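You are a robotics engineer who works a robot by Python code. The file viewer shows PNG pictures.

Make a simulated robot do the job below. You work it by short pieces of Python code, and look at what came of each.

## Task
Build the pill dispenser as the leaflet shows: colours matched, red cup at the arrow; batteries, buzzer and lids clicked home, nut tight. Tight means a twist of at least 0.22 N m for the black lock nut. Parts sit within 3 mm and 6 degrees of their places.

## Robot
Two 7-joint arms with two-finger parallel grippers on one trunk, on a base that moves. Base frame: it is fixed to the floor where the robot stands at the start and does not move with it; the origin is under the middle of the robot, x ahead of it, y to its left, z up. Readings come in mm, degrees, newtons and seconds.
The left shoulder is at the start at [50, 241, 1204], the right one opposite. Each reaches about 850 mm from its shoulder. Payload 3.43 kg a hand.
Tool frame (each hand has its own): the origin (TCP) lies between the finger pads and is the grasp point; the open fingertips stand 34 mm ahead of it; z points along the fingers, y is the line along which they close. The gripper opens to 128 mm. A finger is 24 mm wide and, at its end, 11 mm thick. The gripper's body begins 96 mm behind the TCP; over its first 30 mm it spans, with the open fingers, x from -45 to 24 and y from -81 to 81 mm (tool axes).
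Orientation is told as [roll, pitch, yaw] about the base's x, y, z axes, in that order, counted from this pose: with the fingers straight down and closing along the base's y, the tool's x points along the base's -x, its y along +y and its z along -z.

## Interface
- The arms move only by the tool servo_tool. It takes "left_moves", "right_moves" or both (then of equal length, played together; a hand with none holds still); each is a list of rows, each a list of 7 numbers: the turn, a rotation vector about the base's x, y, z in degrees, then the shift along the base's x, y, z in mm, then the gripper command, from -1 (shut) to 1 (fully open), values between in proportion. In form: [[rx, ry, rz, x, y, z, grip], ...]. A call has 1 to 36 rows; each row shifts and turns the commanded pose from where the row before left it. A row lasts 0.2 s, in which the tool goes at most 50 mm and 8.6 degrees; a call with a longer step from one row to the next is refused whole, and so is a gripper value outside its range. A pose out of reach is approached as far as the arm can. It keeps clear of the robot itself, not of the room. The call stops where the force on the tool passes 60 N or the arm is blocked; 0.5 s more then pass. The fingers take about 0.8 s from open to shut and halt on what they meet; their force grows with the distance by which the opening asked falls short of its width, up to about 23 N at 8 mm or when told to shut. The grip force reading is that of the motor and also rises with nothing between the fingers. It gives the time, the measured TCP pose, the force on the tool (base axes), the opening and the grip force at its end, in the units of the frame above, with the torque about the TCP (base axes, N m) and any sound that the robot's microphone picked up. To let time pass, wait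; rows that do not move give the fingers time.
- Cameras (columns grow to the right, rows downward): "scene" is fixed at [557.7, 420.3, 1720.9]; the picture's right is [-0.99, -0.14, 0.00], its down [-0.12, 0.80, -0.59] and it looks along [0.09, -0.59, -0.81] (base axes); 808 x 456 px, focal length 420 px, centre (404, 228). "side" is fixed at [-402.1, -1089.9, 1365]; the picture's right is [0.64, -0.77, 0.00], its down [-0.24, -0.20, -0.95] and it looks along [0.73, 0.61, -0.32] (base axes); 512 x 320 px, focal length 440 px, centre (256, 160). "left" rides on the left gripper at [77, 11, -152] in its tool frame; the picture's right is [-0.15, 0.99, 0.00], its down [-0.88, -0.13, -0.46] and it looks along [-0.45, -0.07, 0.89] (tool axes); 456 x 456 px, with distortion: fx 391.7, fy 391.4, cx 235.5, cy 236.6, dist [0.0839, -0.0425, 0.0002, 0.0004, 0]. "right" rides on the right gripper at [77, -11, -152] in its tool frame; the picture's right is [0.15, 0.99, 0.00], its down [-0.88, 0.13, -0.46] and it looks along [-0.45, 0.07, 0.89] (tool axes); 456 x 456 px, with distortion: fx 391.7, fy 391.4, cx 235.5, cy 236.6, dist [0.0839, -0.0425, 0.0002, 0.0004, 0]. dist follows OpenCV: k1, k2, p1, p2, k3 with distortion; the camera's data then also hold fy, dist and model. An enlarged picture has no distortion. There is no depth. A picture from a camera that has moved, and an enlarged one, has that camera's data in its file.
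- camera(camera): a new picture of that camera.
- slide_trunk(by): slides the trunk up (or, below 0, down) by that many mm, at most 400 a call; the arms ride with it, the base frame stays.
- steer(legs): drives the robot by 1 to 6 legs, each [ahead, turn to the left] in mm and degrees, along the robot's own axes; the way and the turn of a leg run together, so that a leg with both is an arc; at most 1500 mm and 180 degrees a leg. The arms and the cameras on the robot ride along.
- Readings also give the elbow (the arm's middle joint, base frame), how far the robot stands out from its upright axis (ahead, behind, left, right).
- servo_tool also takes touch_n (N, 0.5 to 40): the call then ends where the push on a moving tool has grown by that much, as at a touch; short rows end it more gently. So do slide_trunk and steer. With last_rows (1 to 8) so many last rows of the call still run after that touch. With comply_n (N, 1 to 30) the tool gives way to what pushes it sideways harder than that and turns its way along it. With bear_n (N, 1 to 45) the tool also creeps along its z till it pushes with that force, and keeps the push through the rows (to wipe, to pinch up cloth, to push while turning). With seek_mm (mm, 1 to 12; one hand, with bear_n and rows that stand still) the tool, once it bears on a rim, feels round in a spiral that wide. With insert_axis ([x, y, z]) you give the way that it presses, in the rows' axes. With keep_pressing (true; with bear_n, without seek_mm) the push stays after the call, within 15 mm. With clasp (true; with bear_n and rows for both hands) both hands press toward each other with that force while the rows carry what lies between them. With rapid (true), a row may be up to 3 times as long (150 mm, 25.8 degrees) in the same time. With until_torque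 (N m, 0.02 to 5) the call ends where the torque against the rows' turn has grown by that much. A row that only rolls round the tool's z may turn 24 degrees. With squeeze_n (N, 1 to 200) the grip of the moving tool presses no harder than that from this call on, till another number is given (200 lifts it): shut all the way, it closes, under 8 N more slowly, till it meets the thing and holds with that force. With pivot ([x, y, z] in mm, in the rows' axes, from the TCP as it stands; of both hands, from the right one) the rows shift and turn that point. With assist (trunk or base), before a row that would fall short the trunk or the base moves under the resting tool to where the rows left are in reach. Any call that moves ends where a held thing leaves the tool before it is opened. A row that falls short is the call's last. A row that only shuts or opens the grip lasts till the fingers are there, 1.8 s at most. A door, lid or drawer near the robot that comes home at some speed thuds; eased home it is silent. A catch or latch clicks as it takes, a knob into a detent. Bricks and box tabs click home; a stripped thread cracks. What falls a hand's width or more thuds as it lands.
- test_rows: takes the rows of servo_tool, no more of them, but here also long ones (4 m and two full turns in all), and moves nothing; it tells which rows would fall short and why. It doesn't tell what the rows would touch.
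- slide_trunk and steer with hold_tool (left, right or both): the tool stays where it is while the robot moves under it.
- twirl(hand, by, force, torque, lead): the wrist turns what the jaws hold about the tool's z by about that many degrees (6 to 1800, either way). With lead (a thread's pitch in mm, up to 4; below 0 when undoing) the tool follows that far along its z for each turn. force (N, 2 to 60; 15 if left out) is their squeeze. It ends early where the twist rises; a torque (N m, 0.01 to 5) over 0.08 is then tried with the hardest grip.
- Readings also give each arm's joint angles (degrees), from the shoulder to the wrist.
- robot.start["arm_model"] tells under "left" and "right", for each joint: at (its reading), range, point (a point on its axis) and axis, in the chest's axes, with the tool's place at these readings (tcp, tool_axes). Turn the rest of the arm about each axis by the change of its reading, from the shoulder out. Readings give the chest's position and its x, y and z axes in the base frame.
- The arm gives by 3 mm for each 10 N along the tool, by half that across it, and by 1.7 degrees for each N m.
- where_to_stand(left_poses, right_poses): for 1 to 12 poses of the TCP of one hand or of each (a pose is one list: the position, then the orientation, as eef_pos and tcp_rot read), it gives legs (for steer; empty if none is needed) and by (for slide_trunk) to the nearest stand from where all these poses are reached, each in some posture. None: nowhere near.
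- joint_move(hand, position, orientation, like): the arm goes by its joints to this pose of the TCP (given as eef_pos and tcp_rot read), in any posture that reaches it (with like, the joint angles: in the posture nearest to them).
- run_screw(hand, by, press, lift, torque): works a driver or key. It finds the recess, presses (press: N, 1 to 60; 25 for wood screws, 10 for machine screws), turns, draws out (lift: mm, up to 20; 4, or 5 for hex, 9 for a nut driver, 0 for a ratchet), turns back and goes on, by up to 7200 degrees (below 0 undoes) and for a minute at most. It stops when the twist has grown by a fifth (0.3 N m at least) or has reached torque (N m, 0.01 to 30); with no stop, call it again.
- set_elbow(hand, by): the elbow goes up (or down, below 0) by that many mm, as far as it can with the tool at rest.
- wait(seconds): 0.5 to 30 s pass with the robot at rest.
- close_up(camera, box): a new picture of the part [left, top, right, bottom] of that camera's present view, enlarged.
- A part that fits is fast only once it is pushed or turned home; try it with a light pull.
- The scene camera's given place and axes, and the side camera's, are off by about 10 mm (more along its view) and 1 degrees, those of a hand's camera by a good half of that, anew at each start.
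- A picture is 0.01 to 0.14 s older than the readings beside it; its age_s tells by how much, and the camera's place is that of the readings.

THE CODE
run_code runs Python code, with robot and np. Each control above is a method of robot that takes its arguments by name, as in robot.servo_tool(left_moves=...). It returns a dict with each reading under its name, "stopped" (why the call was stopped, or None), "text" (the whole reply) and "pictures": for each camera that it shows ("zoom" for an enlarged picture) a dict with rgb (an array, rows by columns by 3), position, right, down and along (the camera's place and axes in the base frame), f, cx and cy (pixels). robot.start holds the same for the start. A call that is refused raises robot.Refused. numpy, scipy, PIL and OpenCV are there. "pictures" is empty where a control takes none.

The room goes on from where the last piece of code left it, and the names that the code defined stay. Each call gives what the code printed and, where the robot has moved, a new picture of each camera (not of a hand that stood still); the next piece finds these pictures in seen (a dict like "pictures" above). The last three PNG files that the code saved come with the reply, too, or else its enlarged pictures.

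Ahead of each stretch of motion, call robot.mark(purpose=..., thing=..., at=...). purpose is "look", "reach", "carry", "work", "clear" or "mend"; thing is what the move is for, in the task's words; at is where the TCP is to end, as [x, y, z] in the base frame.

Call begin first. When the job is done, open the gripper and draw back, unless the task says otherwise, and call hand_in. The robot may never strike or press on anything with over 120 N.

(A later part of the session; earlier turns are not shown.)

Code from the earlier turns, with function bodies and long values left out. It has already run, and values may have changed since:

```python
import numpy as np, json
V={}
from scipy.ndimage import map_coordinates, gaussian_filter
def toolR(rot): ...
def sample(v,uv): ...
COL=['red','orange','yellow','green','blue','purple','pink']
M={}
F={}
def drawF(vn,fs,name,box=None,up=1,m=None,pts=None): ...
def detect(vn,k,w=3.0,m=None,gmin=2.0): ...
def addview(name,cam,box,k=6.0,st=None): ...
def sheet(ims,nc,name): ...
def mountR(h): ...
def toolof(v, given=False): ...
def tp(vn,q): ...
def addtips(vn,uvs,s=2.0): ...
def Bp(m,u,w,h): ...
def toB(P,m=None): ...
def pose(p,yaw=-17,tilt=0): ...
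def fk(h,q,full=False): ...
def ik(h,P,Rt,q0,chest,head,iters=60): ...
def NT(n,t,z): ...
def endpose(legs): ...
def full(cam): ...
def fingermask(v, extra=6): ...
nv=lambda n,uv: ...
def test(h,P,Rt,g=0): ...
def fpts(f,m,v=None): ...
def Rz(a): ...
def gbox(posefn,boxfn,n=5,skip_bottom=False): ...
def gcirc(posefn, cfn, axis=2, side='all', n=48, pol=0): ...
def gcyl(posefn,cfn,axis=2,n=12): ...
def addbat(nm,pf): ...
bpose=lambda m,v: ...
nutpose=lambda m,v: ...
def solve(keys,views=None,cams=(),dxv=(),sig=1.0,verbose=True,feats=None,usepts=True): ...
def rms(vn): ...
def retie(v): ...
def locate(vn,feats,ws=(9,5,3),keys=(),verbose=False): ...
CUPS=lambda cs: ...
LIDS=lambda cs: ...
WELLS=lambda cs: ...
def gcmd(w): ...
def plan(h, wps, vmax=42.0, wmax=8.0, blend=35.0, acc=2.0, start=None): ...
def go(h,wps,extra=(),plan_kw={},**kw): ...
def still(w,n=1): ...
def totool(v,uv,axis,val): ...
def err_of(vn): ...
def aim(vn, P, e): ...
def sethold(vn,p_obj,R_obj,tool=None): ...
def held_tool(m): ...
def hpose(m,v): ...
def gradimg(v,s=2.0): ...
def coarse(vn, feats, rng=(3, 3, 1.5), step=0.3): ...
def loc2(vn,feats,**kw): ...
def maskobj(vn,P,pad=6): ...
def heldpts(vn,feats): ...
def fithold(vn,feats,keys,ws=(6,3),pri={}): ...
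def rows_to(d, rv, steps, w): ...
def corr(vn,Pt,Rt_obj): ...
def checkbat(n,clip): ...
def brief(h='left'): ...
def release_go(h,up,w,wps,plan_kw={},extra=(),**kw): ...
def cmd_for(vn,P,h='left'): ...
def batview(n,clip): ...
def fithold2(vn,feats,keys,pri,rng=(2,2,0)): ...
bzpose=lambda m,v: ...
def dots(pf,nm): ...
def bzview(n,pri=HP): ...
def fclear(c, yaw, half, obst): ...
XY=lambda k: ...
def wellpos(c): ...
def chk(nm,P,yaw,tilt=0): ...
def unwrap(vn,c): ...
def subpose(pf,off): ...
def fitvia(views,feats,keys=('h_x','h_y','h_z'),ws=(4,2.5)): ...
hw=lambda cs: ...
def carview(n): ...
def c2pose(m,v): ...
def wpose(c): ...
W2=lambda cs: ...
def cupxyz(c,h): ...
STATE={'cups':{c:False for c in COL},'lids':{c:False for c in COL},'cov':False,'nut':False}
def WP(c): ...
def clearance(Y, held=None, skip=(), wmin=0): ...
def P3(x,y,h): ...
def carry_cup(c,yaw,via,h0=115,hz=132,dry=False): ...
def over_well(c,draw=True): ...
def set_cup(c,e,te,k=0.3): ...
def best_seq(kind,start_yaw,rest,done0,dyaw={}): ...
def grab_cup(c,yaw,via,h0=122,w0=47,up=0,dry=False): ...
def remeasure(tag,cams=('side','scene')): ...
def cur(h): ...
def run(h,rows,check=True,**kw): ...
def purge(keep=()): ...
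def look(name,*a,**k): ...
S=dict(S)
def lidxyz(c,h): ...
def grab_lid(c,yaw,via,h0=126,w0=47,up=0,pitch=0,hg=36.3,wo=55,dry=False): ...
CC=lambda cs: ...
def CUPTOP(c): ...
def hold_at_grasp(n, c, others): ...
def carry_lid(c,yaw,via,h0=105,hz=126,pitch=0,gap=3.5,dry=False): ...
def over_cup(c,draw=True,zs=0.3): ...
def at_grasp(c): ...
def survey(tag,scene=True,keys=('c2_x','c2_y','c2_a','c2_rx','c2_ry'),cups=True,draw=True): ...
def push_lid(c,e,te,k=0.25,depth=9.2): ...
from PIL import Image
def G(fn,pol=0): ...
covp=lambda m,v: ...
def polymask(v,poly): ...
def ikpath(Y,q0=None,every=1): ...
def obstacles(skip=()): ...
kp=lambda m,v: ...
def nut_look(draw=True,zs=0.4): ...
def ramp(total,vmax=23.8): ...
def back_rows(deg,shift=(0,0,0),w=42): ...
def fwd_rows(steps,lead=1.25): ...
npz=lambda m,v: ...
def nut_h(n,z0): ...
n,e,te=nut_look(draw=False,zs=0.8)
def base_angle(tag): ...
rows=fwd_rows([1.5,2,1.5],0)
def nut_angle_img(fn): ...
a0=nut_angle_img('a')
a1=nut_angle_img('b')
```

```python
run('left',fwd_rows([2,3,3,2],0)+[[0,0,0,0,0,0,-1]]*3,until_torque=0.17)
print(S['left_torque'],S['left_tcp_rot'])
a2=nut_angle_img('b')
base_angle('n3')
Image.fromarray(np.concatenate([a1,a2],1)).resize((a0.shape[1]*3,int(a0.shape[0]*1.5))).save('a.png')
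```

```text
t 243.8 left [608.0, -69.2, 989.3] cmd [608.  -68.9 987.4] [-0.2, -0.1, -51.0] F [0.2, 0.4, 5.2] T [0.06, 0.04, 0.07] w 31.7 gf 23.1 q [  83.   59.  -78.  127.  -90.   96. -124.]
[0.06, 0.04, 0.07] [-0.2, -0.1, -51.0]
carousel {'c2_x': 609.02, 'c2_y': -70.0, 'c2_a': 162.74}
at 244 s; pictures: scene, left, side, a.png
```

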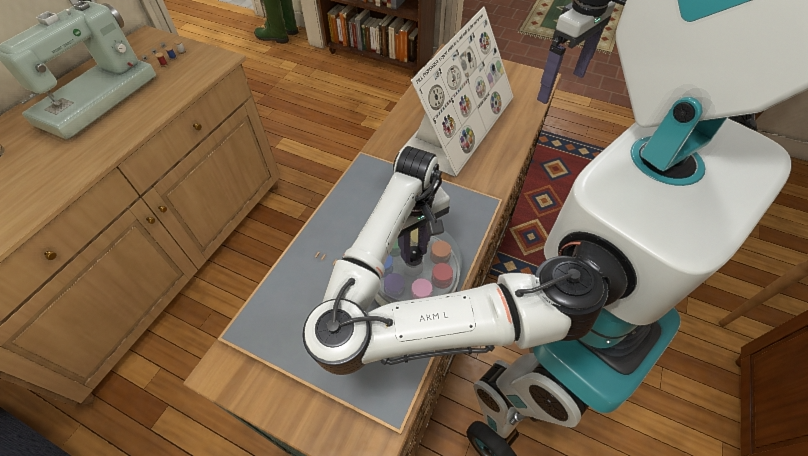

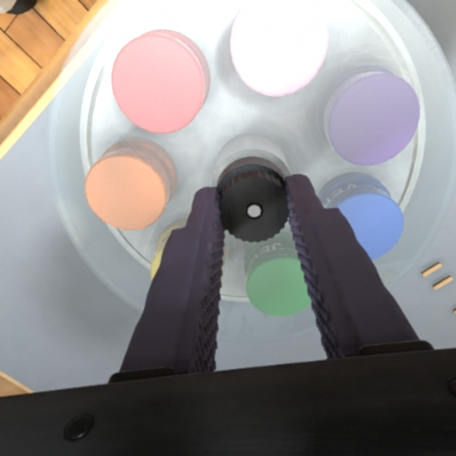

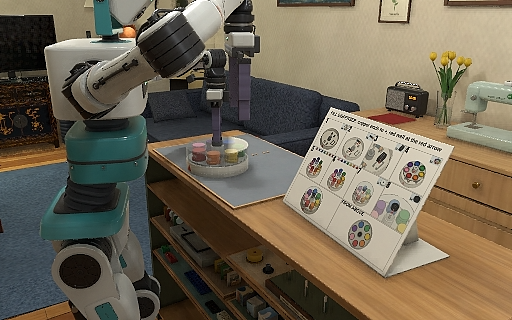

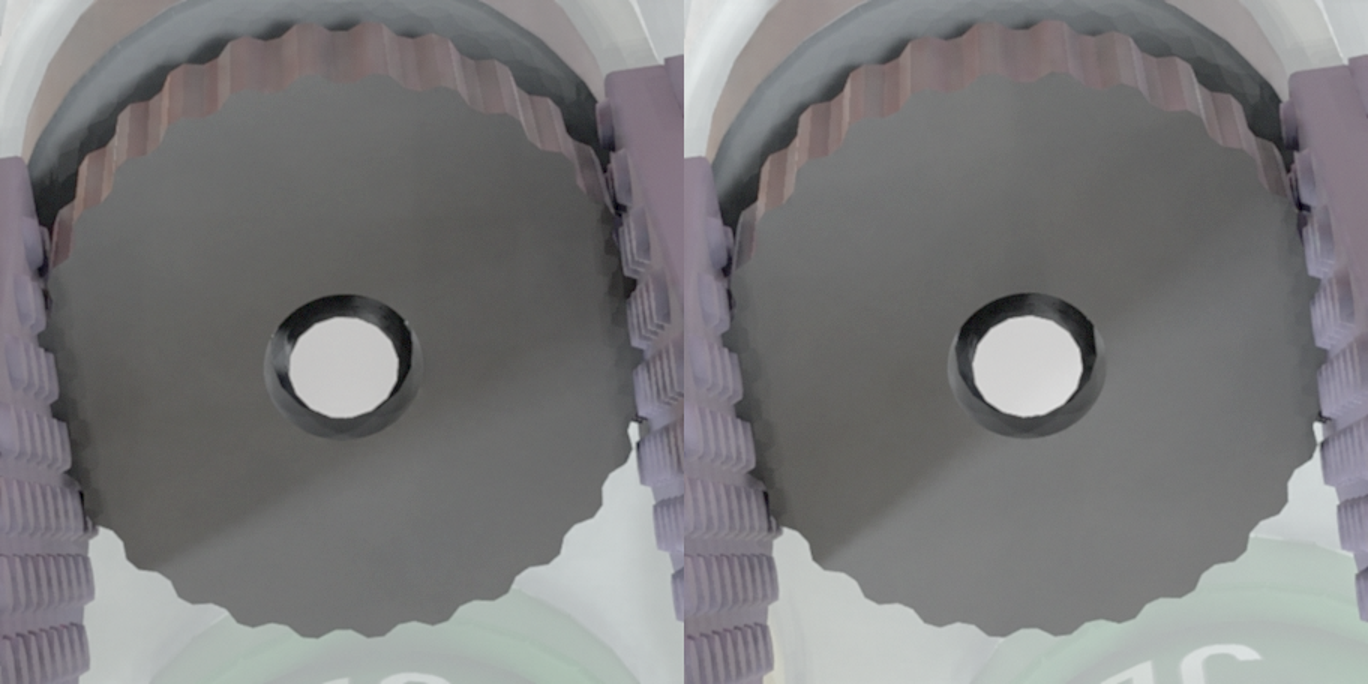

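```python
print(S['text']); print(S['heard'])
n,e,te=nut_look(draw=False,zs=0.8); nut_h(n,95.2); drawF(n,['Nh','Nt','St'],'a.png',[1420,1160,1620,1330],3)
drawF('s'+n,['Kt','Kb','bo'],'b.png',None,2.4)
```

```text
time_s: 243.8
left_eef_pos: [608.0, -69.2, 989.3]
left_tcp_rot: [-0.2, -0.1, -51.0]
left_wrist_force: [0.2, 0.4, 5.2]
left_mean force: [-0.29, 0.04, 4.94]
left_torque: [0.06, 0.04, 0.07]
left_grip_width: 31.7
left_finger_force: 23.1
left_joint angles: [82.9, 59.4, -78.4, 127.3, -89.5, 96.3, -124.3]
left_elbow: [674.2, 222.5, 1192.1]
right_eef_pos: [323.0, -431.4, 1185.0]
right_tcp_rot: [0.1, 0.0, -39.1]
right_wrist_force: [-0.2, -0.9, -0.2]
right_mean force: [-0.16, 0.12, -0.01]
right_torque: [0.0, 0.0, -0.01]
right_grip_width: 128.2
right_finger_force: 0.0
right_joint angles: [123.2, 52.9, -88.7, 111.0, -60.2, 107.8, -116.7]
right_elbow: [59.0, -532.3, 1319.9]
left joints allow a turn about the tool's z of: [40.0, -290.0]
trunk travel left (down, up): [-380.0, 21.0]
robot x, y, heading: [191.3, -25.3, -39.2]
stands out: [408.0, 280.0, 560.0, 538.0]
chest position: [188.4, -22.9, 1207.6]
chest axes: [[0.7757, -0.6311, 0.0003], [0.6311, 0.7757, 0.0002], [-0.0004, 0.0001, 1.0]]
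stops so far: 1
Traceback (most recent call last):
  File "code116", line 1, in <module>
    print(S['text']); print(S['heard'])
                            ~^^^^^^^^^
KeyError: 'heard'
at 244 s; pictures: none, as the robot has not moved
```

```python
y0=S['left_tcp_rot'][2]
run('left',fwd_rows([0.75]*2+[1.2]*16,0),until_torque=0.28)
print(S['left_torque'],S['left_tcp_rot'],'turned',y0-S['left_tcp_rot'][2],S.get('heard'))
a3=nut_angle_img('b')
base_angle('n4')
Image.fromarray(np.concatenate([a2,a3],1)).resize((a0.shape[1]*3,int(a0.shape[0]*1.5))).save('a.png')
```

```text
t 249.3 left [607.8, -69.2, 989.2] cmd [608.  -68.9 987.4] [-0.3, -0.2, -71.0] F [0.0, -0.4, 4.2] T [-0.06, -0.05, 0.28] w 31.7 gf 23.2 q [  84.   60.  -79.  128.  -89.   96. -144.]
[-0.06, -0.05, 0.28] [-0.3, -0.2, -71.0] turned 20.0 None
carousel {'c2_x': 609.02, 'c2_y': -69.94, 'c2_a': 162.67}
at 249 s; pictures: scene, left, side, a.png
```

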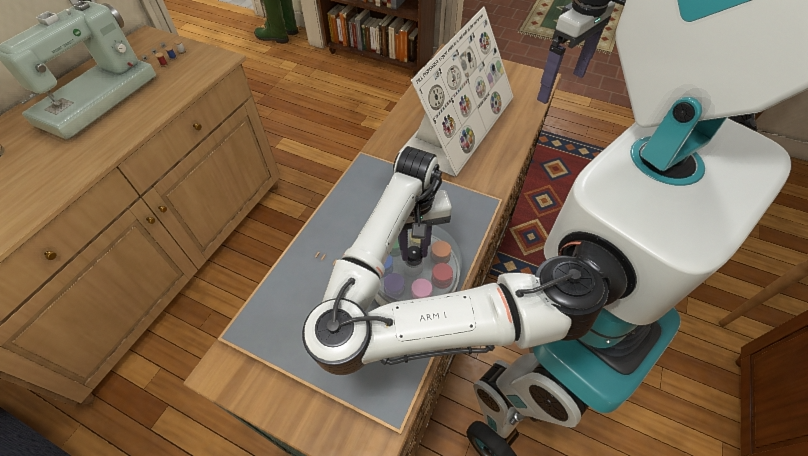

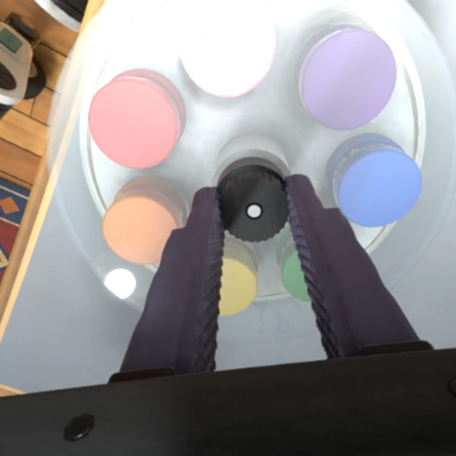

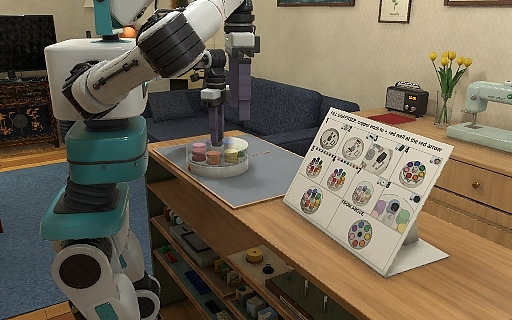

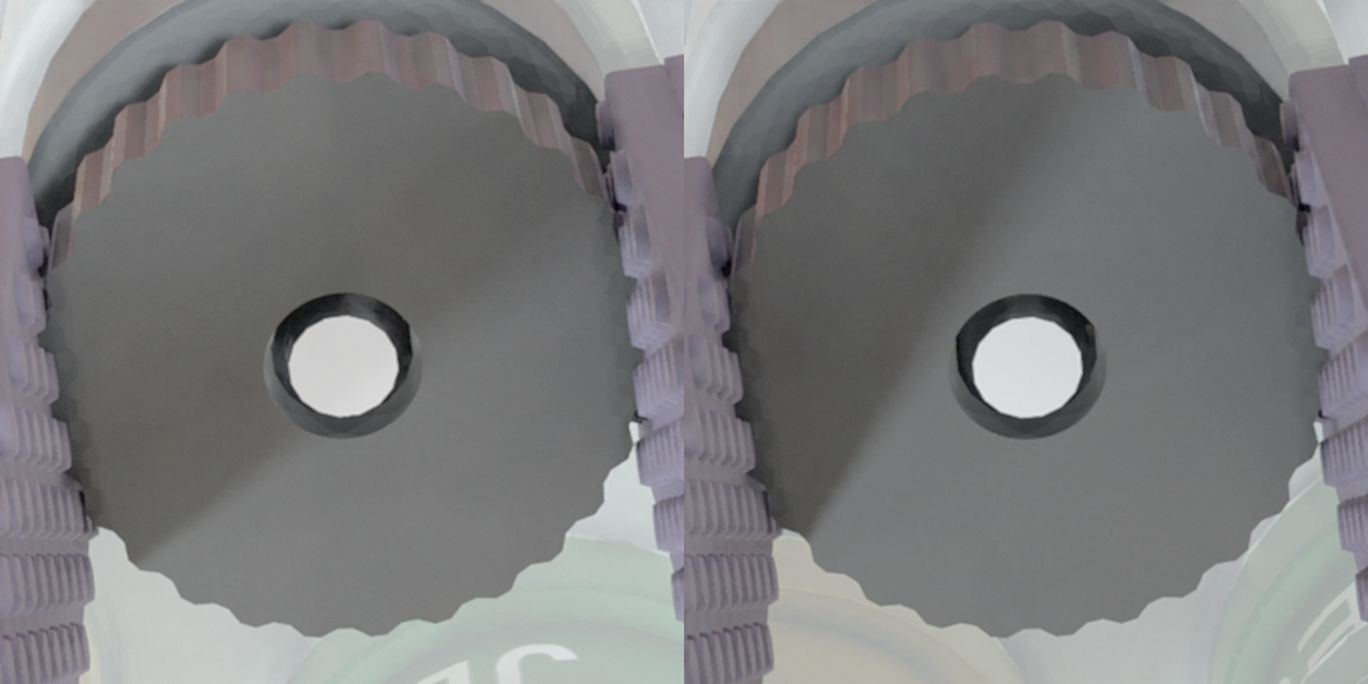

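```python
from scipy.ndimage import map_coordinates
zz=robot.close_up(camera='left',box=[214,168,294,248])['pictures']['zoom']
print({k:(v if k!='rgb' else v.shape) for k,v in zz.items()})
Rt=toolR(S['left_tcp_rot']); tcp=np.array(S['left_eef_pos']); Rc=np.array([zz['right'],zz['down'],zz['along']]); 
def tp(Pt):  # tool-frame points to zoom pixels
    X=(tcp+Pt@Rt.T-np.array(zz['position']))@Rc.T; return np.stack([zz['cx']+zz['f']*X[...,0]/X[...,2],zz['cy']+zz['f']*X[...,1]/X[...,2]],-1)
ztop=37.2-13
def centre(im):
    g=im.mean(-1); m=(g>190); ys,xs=np.nonzero(m[190:300,170:290]); return np.array([xs.mean()+170,ys.mean()+190])
def unwrap(im):
    c=centre(im); off=c-tp(np.array([0,0,ztop+0.3]))
    th=np.radians(np.arange(0,360,0.25)); r=np.arange(14.5,18.5,0.04)
    P=np.stack([r[:,None]*np.cos(th),r[:,None]*np.sin(th),np.full((len(r),len(th)),ztop)],-1); uv=tp(P)+off
    return map_coordinates(im.mean(-1),[uv[...,1],uv[...,0]],order=1),th,r
outs=[]; 
for nm,im,yw_ in(('a0',a0,-35.6),('a1',a1,-40.4),('a2',a2,-51.0),('a3',a3,-71.0)):
    U,th,r=unwrap(im); outs.append(U[:,480:960]); 
    sel=slice(540,900); Gd=np.abs(np.gradient(gaussian_filter(U[:,sel],(2,1)),axis=0))**2; edge=(Gd*r[:,None]).sum(0)/Gd.sum(0); t=th[sel]
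    edge=edge-np.polyval(np.polyfit(t,edge,3),t)
    amp={N:np.mean(edge*np.exp(-1j*N*(t-np.pi))) for N in range(20,37)}; Nb=max(amp,key=lambda k:abs(amp[k]))
    print(nm,yw_,'teeth',Nb,{N:(round(abs(amp[N]),3),round(-np.degrees(np.angle(amp[N]))/N,2)) for N in(24,26,28,30)})
Image.fromarray(np.concatenate(outs,0).astype(np.uint8)).resize((1440,800)).save('a.png')
```

```text
{'position': array([ 594.2,    7.6, 1139.1]), 'right': array([ 0.98,  0.18, -0.  ]), 'down': array([ 0.17, -0.87,  0.46]), 'along': array([ 0.08, -0.45, -0.89]), 'f': 2236.1, 'cx': 122.6, 'cy': 390.8, 'age_s': 0.038, 'rgb': (456, 456, 3)}
a0 -35.6 teeth 28 {24: (np.float64(0.018), np.float64(4.38)), 26: (np.float64(0.123), np.float64(2.88)), 28: (np.float64(0.168), np.float64(2.57)), 30: (np.float64(0.099), np.float64(2.46))}
a1 -40.4 teeth 28 {24: (np.float64(0.018), np.float64(3.67)), 26: (np.float64(0.122), np.float64(2.15)), 28: (np.float64(0.169), np.float64(1.87)), 30: (np.float64(0.1), np.float64(1.8))}
a2 -51.0 teeth 28 {24: (np.float64(0.016), np.float64(3.03)), 26: (np.float64(0.12), np.float64(1.51)), 28: (np.float64(0.171), np.float64(1.29)), 30: (np.float64(0.101), np.float64(1.26))}
a3 -71.0 teeth 28 {24: (np.float64(0.017), np.float64(2.3)), 26: (np.float64(0.124), np.float64(1.01)), 28: (np.float64(0.173), np.float64(0.83)), 30: (np.float64(0.098), np.float64(0.84))}
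at 249 s; pictures: a.png
```

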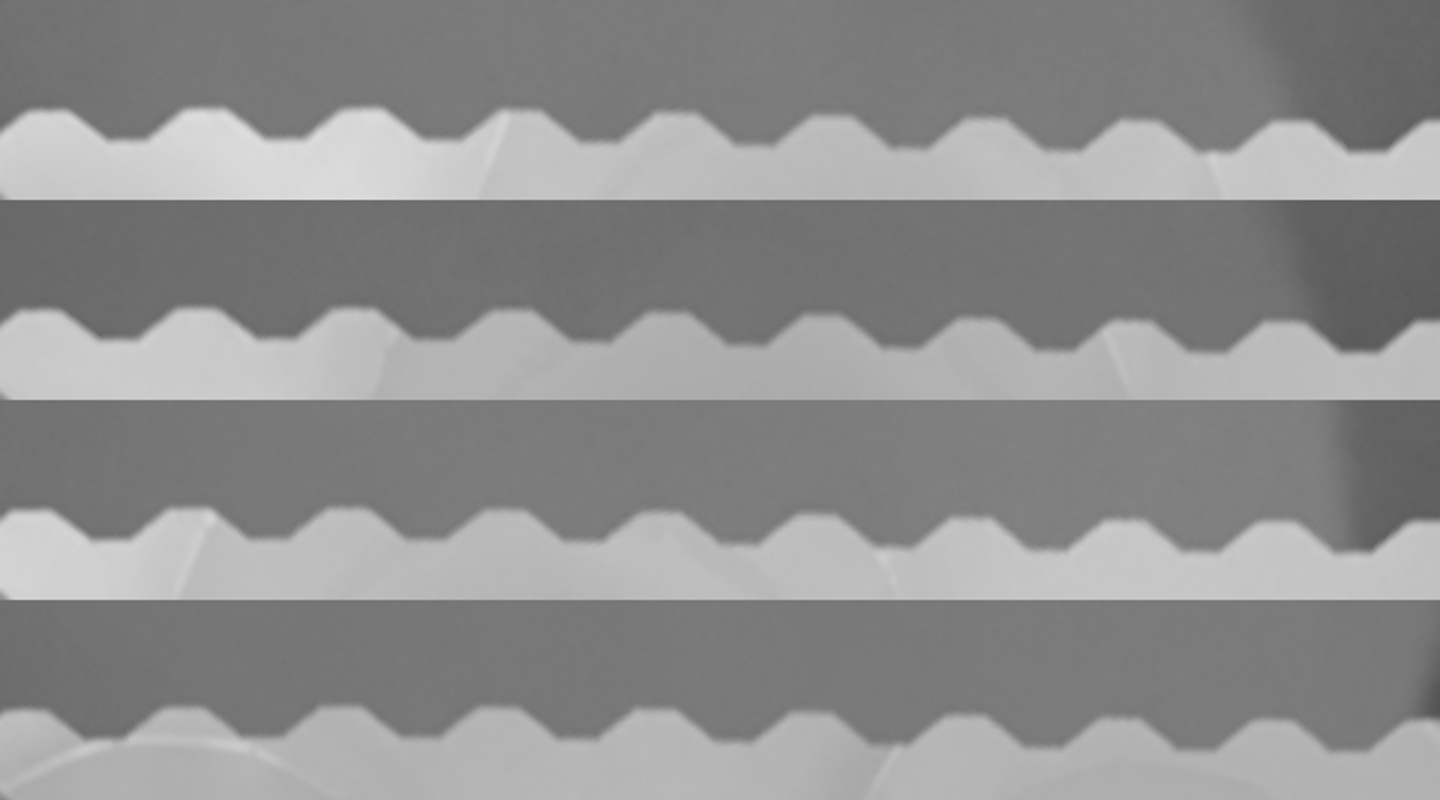

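```python
ims=[V[k]['rgb'] for k in('sn1','sn2','sn3','sn4') if k in V and V[k].get('rgb') is not None]; print(len(ims),[i.shape for i in ims])
A=ims[0].astype(float); B=ims[-1].astype(float)
top=np.concatenate([A,B],1); dd=np.concatenate([np.clip(128+3*(ims[2].astype(float)-A),0,255),np.clip(128+3*(B-A),0,255)],1)
o=np.concatenate([top,dd],0).astype(np.uint8); Image.fromarray(o).resize((int(o.shape[1]*1.5),int(o.shape[0]*1.5)),Image.LANCZOS).save('a.png')
```

```text
4 [(360, 540, 3), (360, 540, 3), (360, 540, 3), (360, 540, 3)]
at 249 s; pictures: a.png
```

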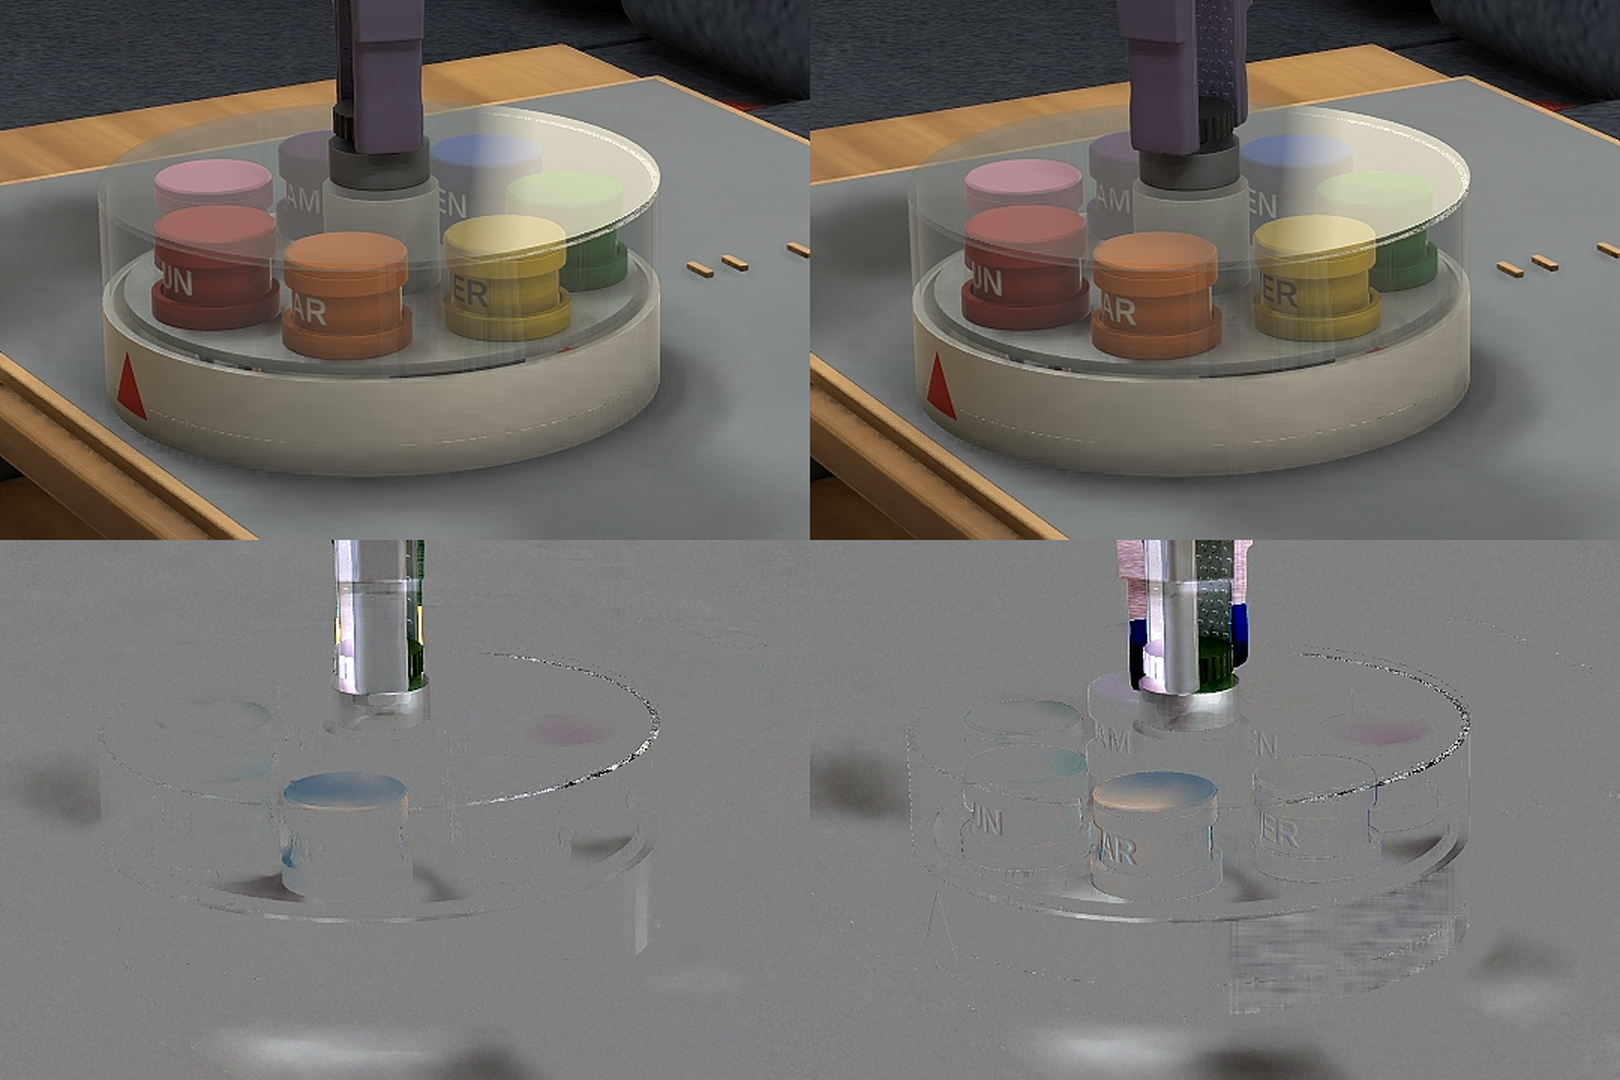

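```python
y0=S['left_tcp_rot'][2]
run('left',fwd_rows([1]+[2]*7+[1],0),until_torque=0.13)
print(S['left_torque'],S['left_tcp_rot'],'turned',y0-S['left_tcp_rot'][2],S.get('heard'))
a4=nut_angle_img('b')
base_angle('n5')
for nm,im in(('a3',a3),('a4',a4)):
    U,th,r=unwrap(im); sel=slice(540,900); Gd=np.abs(np.gradient(gaussian_filter(U[:,sel],(2,1)),axis=0))**2; edge=(Gd*r[:,None]).sum(0)/Gd.sum(0); t=th[sel]
    edge=edge-np.polyval(np.polyfit(t,edge,3),t); am=np.mean(edge*np.exp(-1j*28*(t-np.pi))); print(nm,round(-np.degrees(np.angle(am))/28,2))
Image.fromarray(np.concatenate([a3,a4],1)).save('a.png')
```

```text
t 252.4 left [607.7, -69.3, 989.1] cmd [607.7 -69.3 989.1] [-0.1, -0.1, -85.0] F [0.2, -0.8, -0.5] T [-0.01, -0.15, -0.16] w 31.7 gf 23.1 q [  83.   59.  -79.  127.  -89.   96. -158.]
  >> stopped in row 8 (left hand): the torque grew by the amount asked; the commanded pose is now the measured one
[-0.01, -0.15, -0.16] [-0.1, -0.1, -85.0] turned 14.0 None
carousel {'c2_x': 609.03, 'c2_y': -69.89, 'c2_a': 162.6}
a3 0.83
a4 -0.76
at 252 s; pictures: scene, left, side, a.png
```

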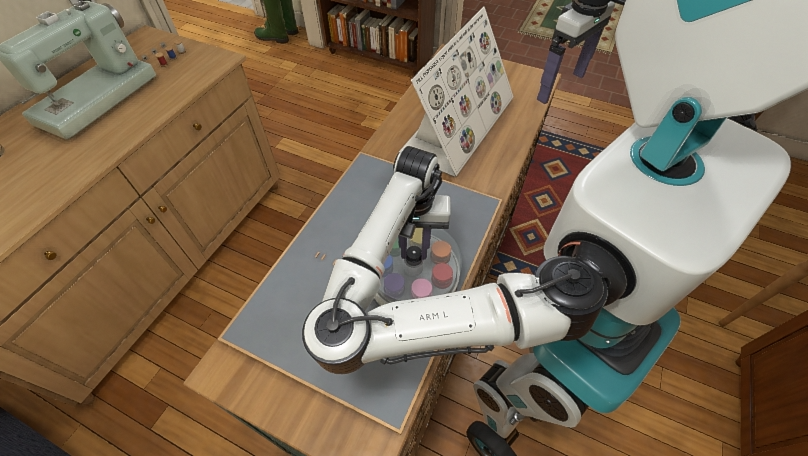

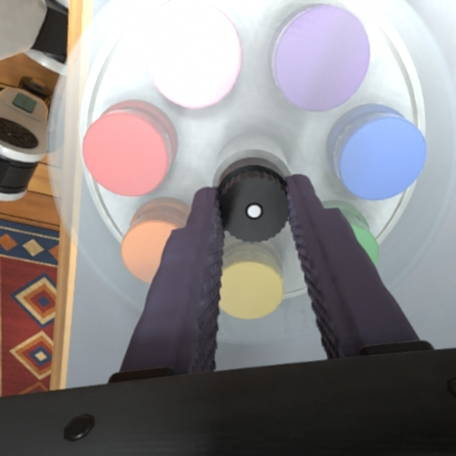

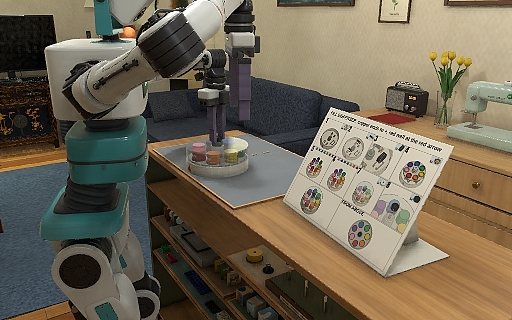

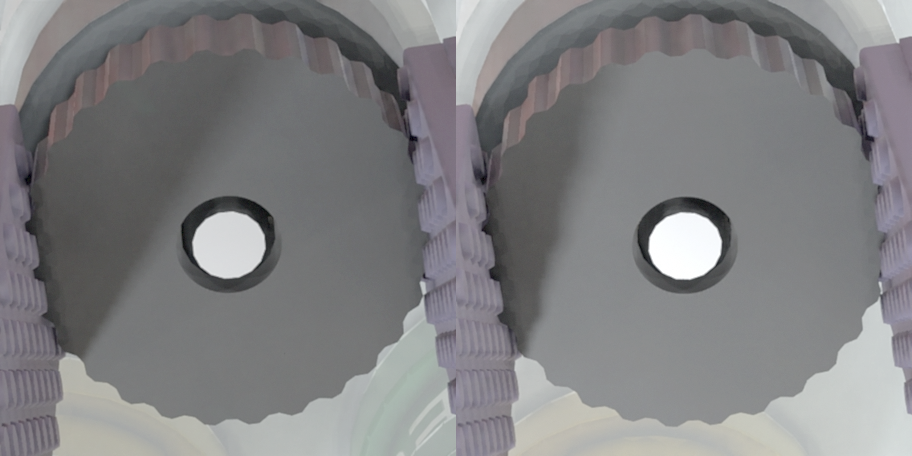

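```python
p,R0=cur('left'); Pe=P3(680,70,270)
rowsE,YE=plan('left',[(P3(p[0],p[1],195),[0,0,-72],70),(Pe,[0,0,-35],128)],start=(p,R0,48),blend=[25],vmax=42)
print(clearance(YE,skip=('nut',)))
robot.mark(purpose="clear",thing="black lock nut",at=list(Pe))
run('left',still(48)+rowsE)
STATE['nut']=True
base_angle('end')
F['Ct2']=gcirc(kp,lambda m:(m['hcov'],m['Rcov']),n=120)
M.update(s_x=0.,s_y=0.,nz=36.09+M['hk'])
F['Nw']=gcyl(npz,lambda m:(m['nz']+3,m['nz']+m['hn'],m['rn']))
drawF('send',['Nt','Nh','Nw','St','Kb','Ct2','bo']+['Lt_'+c for c in COL],'a.png',None,2.6)
drawF('cend',['Nt','Nh','St','Kb','Ct2','bo'],'b.png',None,1.5)
z=robot.close_up(camera='side',box=[205,135,230,153])['pictures']['zoom']['rgb']; Image.fromarray(np.clip(255*(z/255.)**0.7,0,255).astype(np.uint8)).resize((z.shape[1]*2,z.shape[0]*2),Image.LANCZOS).save('c.png')
```

```text
[('knob', 4.7), ('cover', 16.8), ('shaft', 18.8)]
t 255.3 left [682.6, 70.1, 1126.5] cmd [ 680.     70.   1127.34] [0.2, 0.0, -34.7] F [-0.2, -0.4, 0.4] T [0.03, -0.05, 0.01] w 127.6 gf 0.1 q [ 100.   82.  -70.  119.  -73.  116. -134.]
carousel {'c2_x': 609.07, 'c2_y': -69.81, 'c2_a': 162.64}
at 255 s; pictures: scene, left, side, a.png, b.png, c.png
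```

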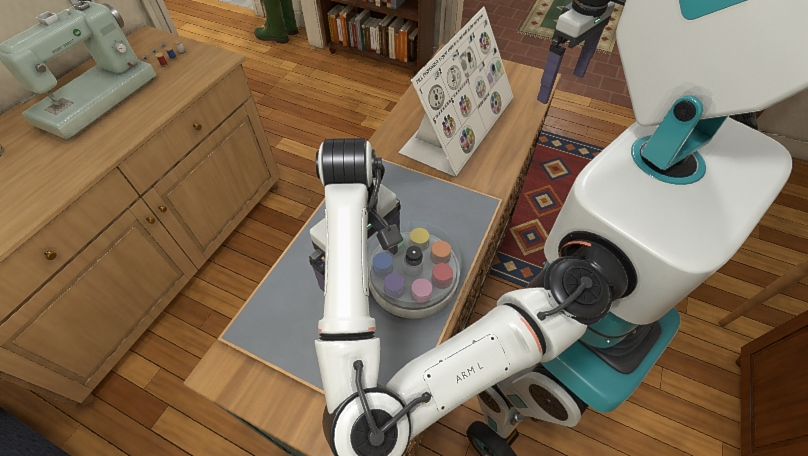

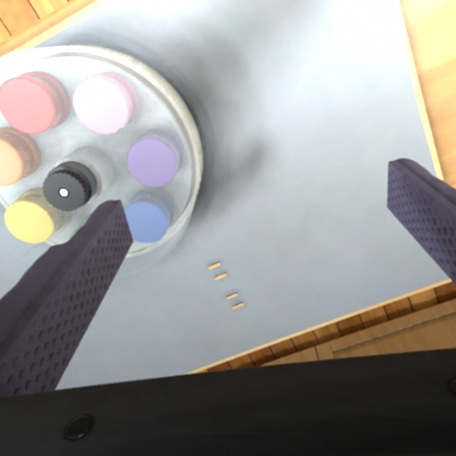

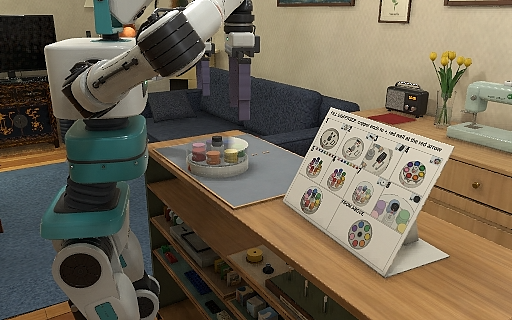

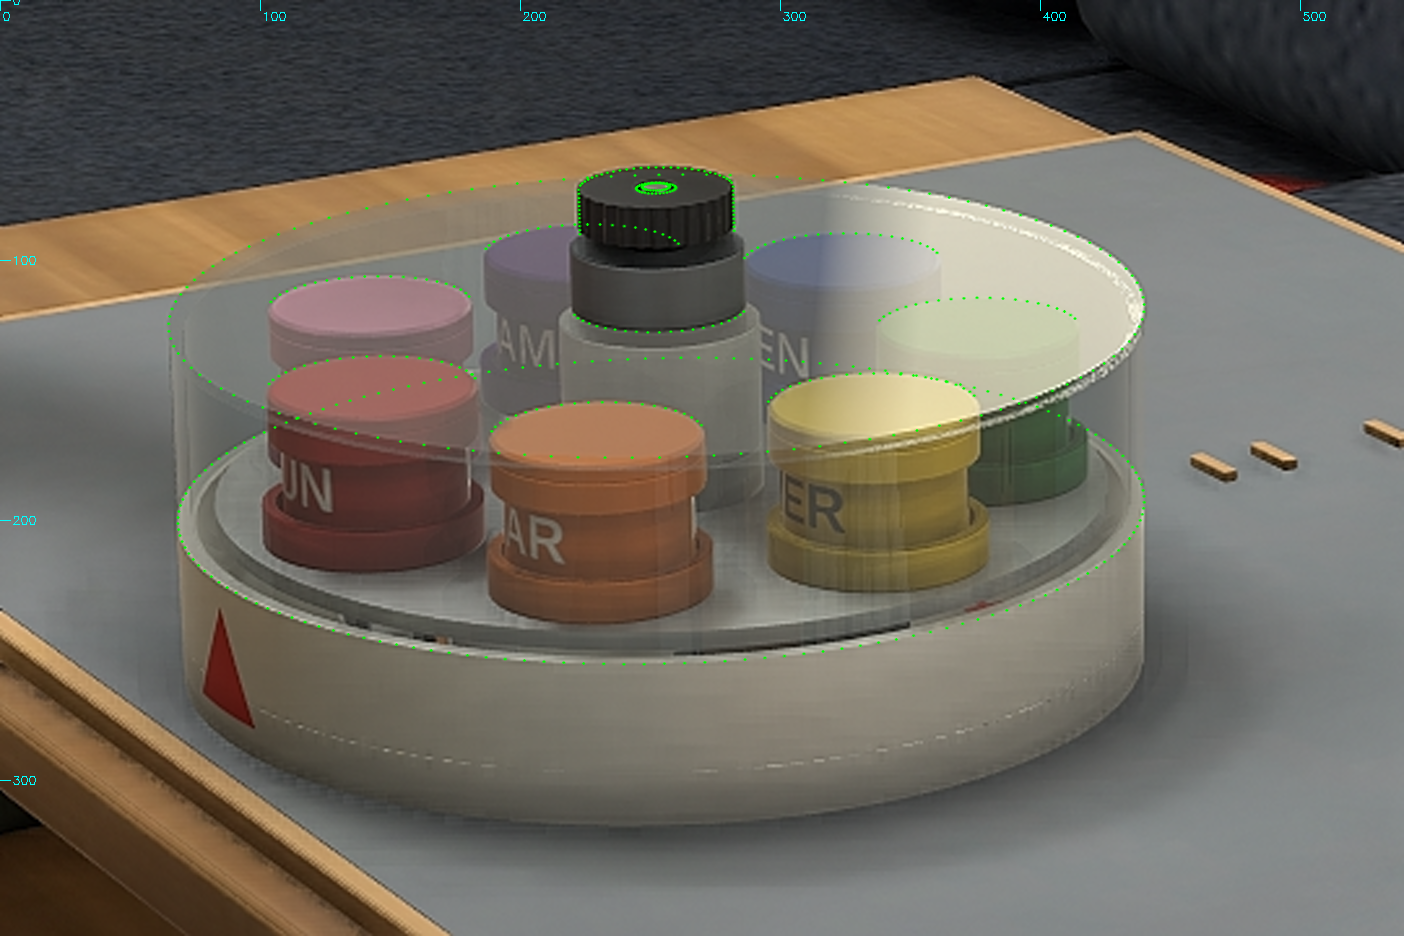

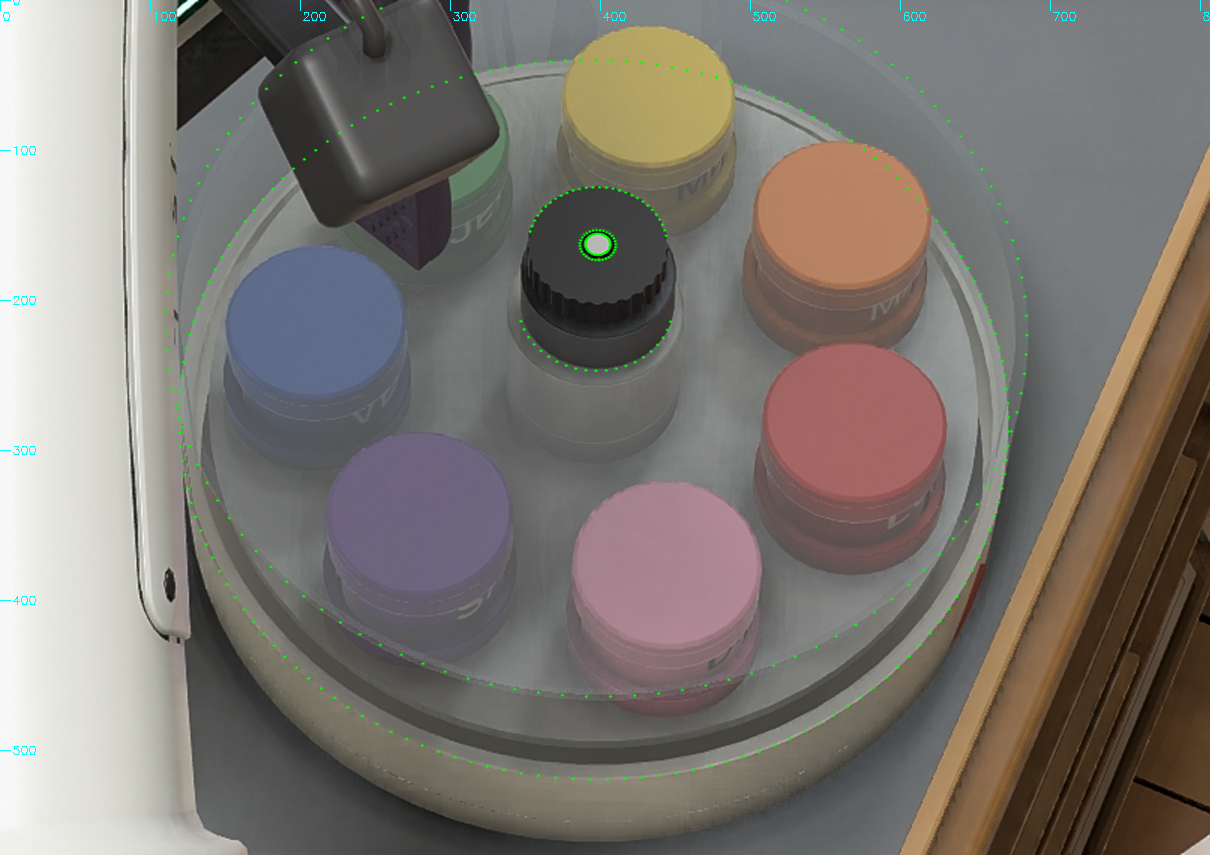

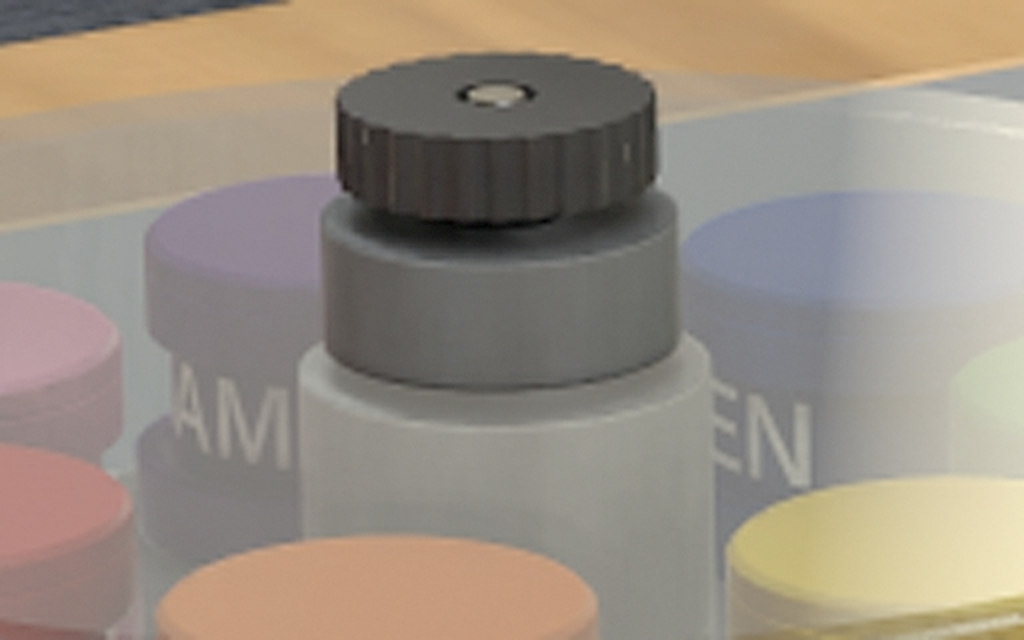

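Request:
hand_in()

```text
Handed in.
```

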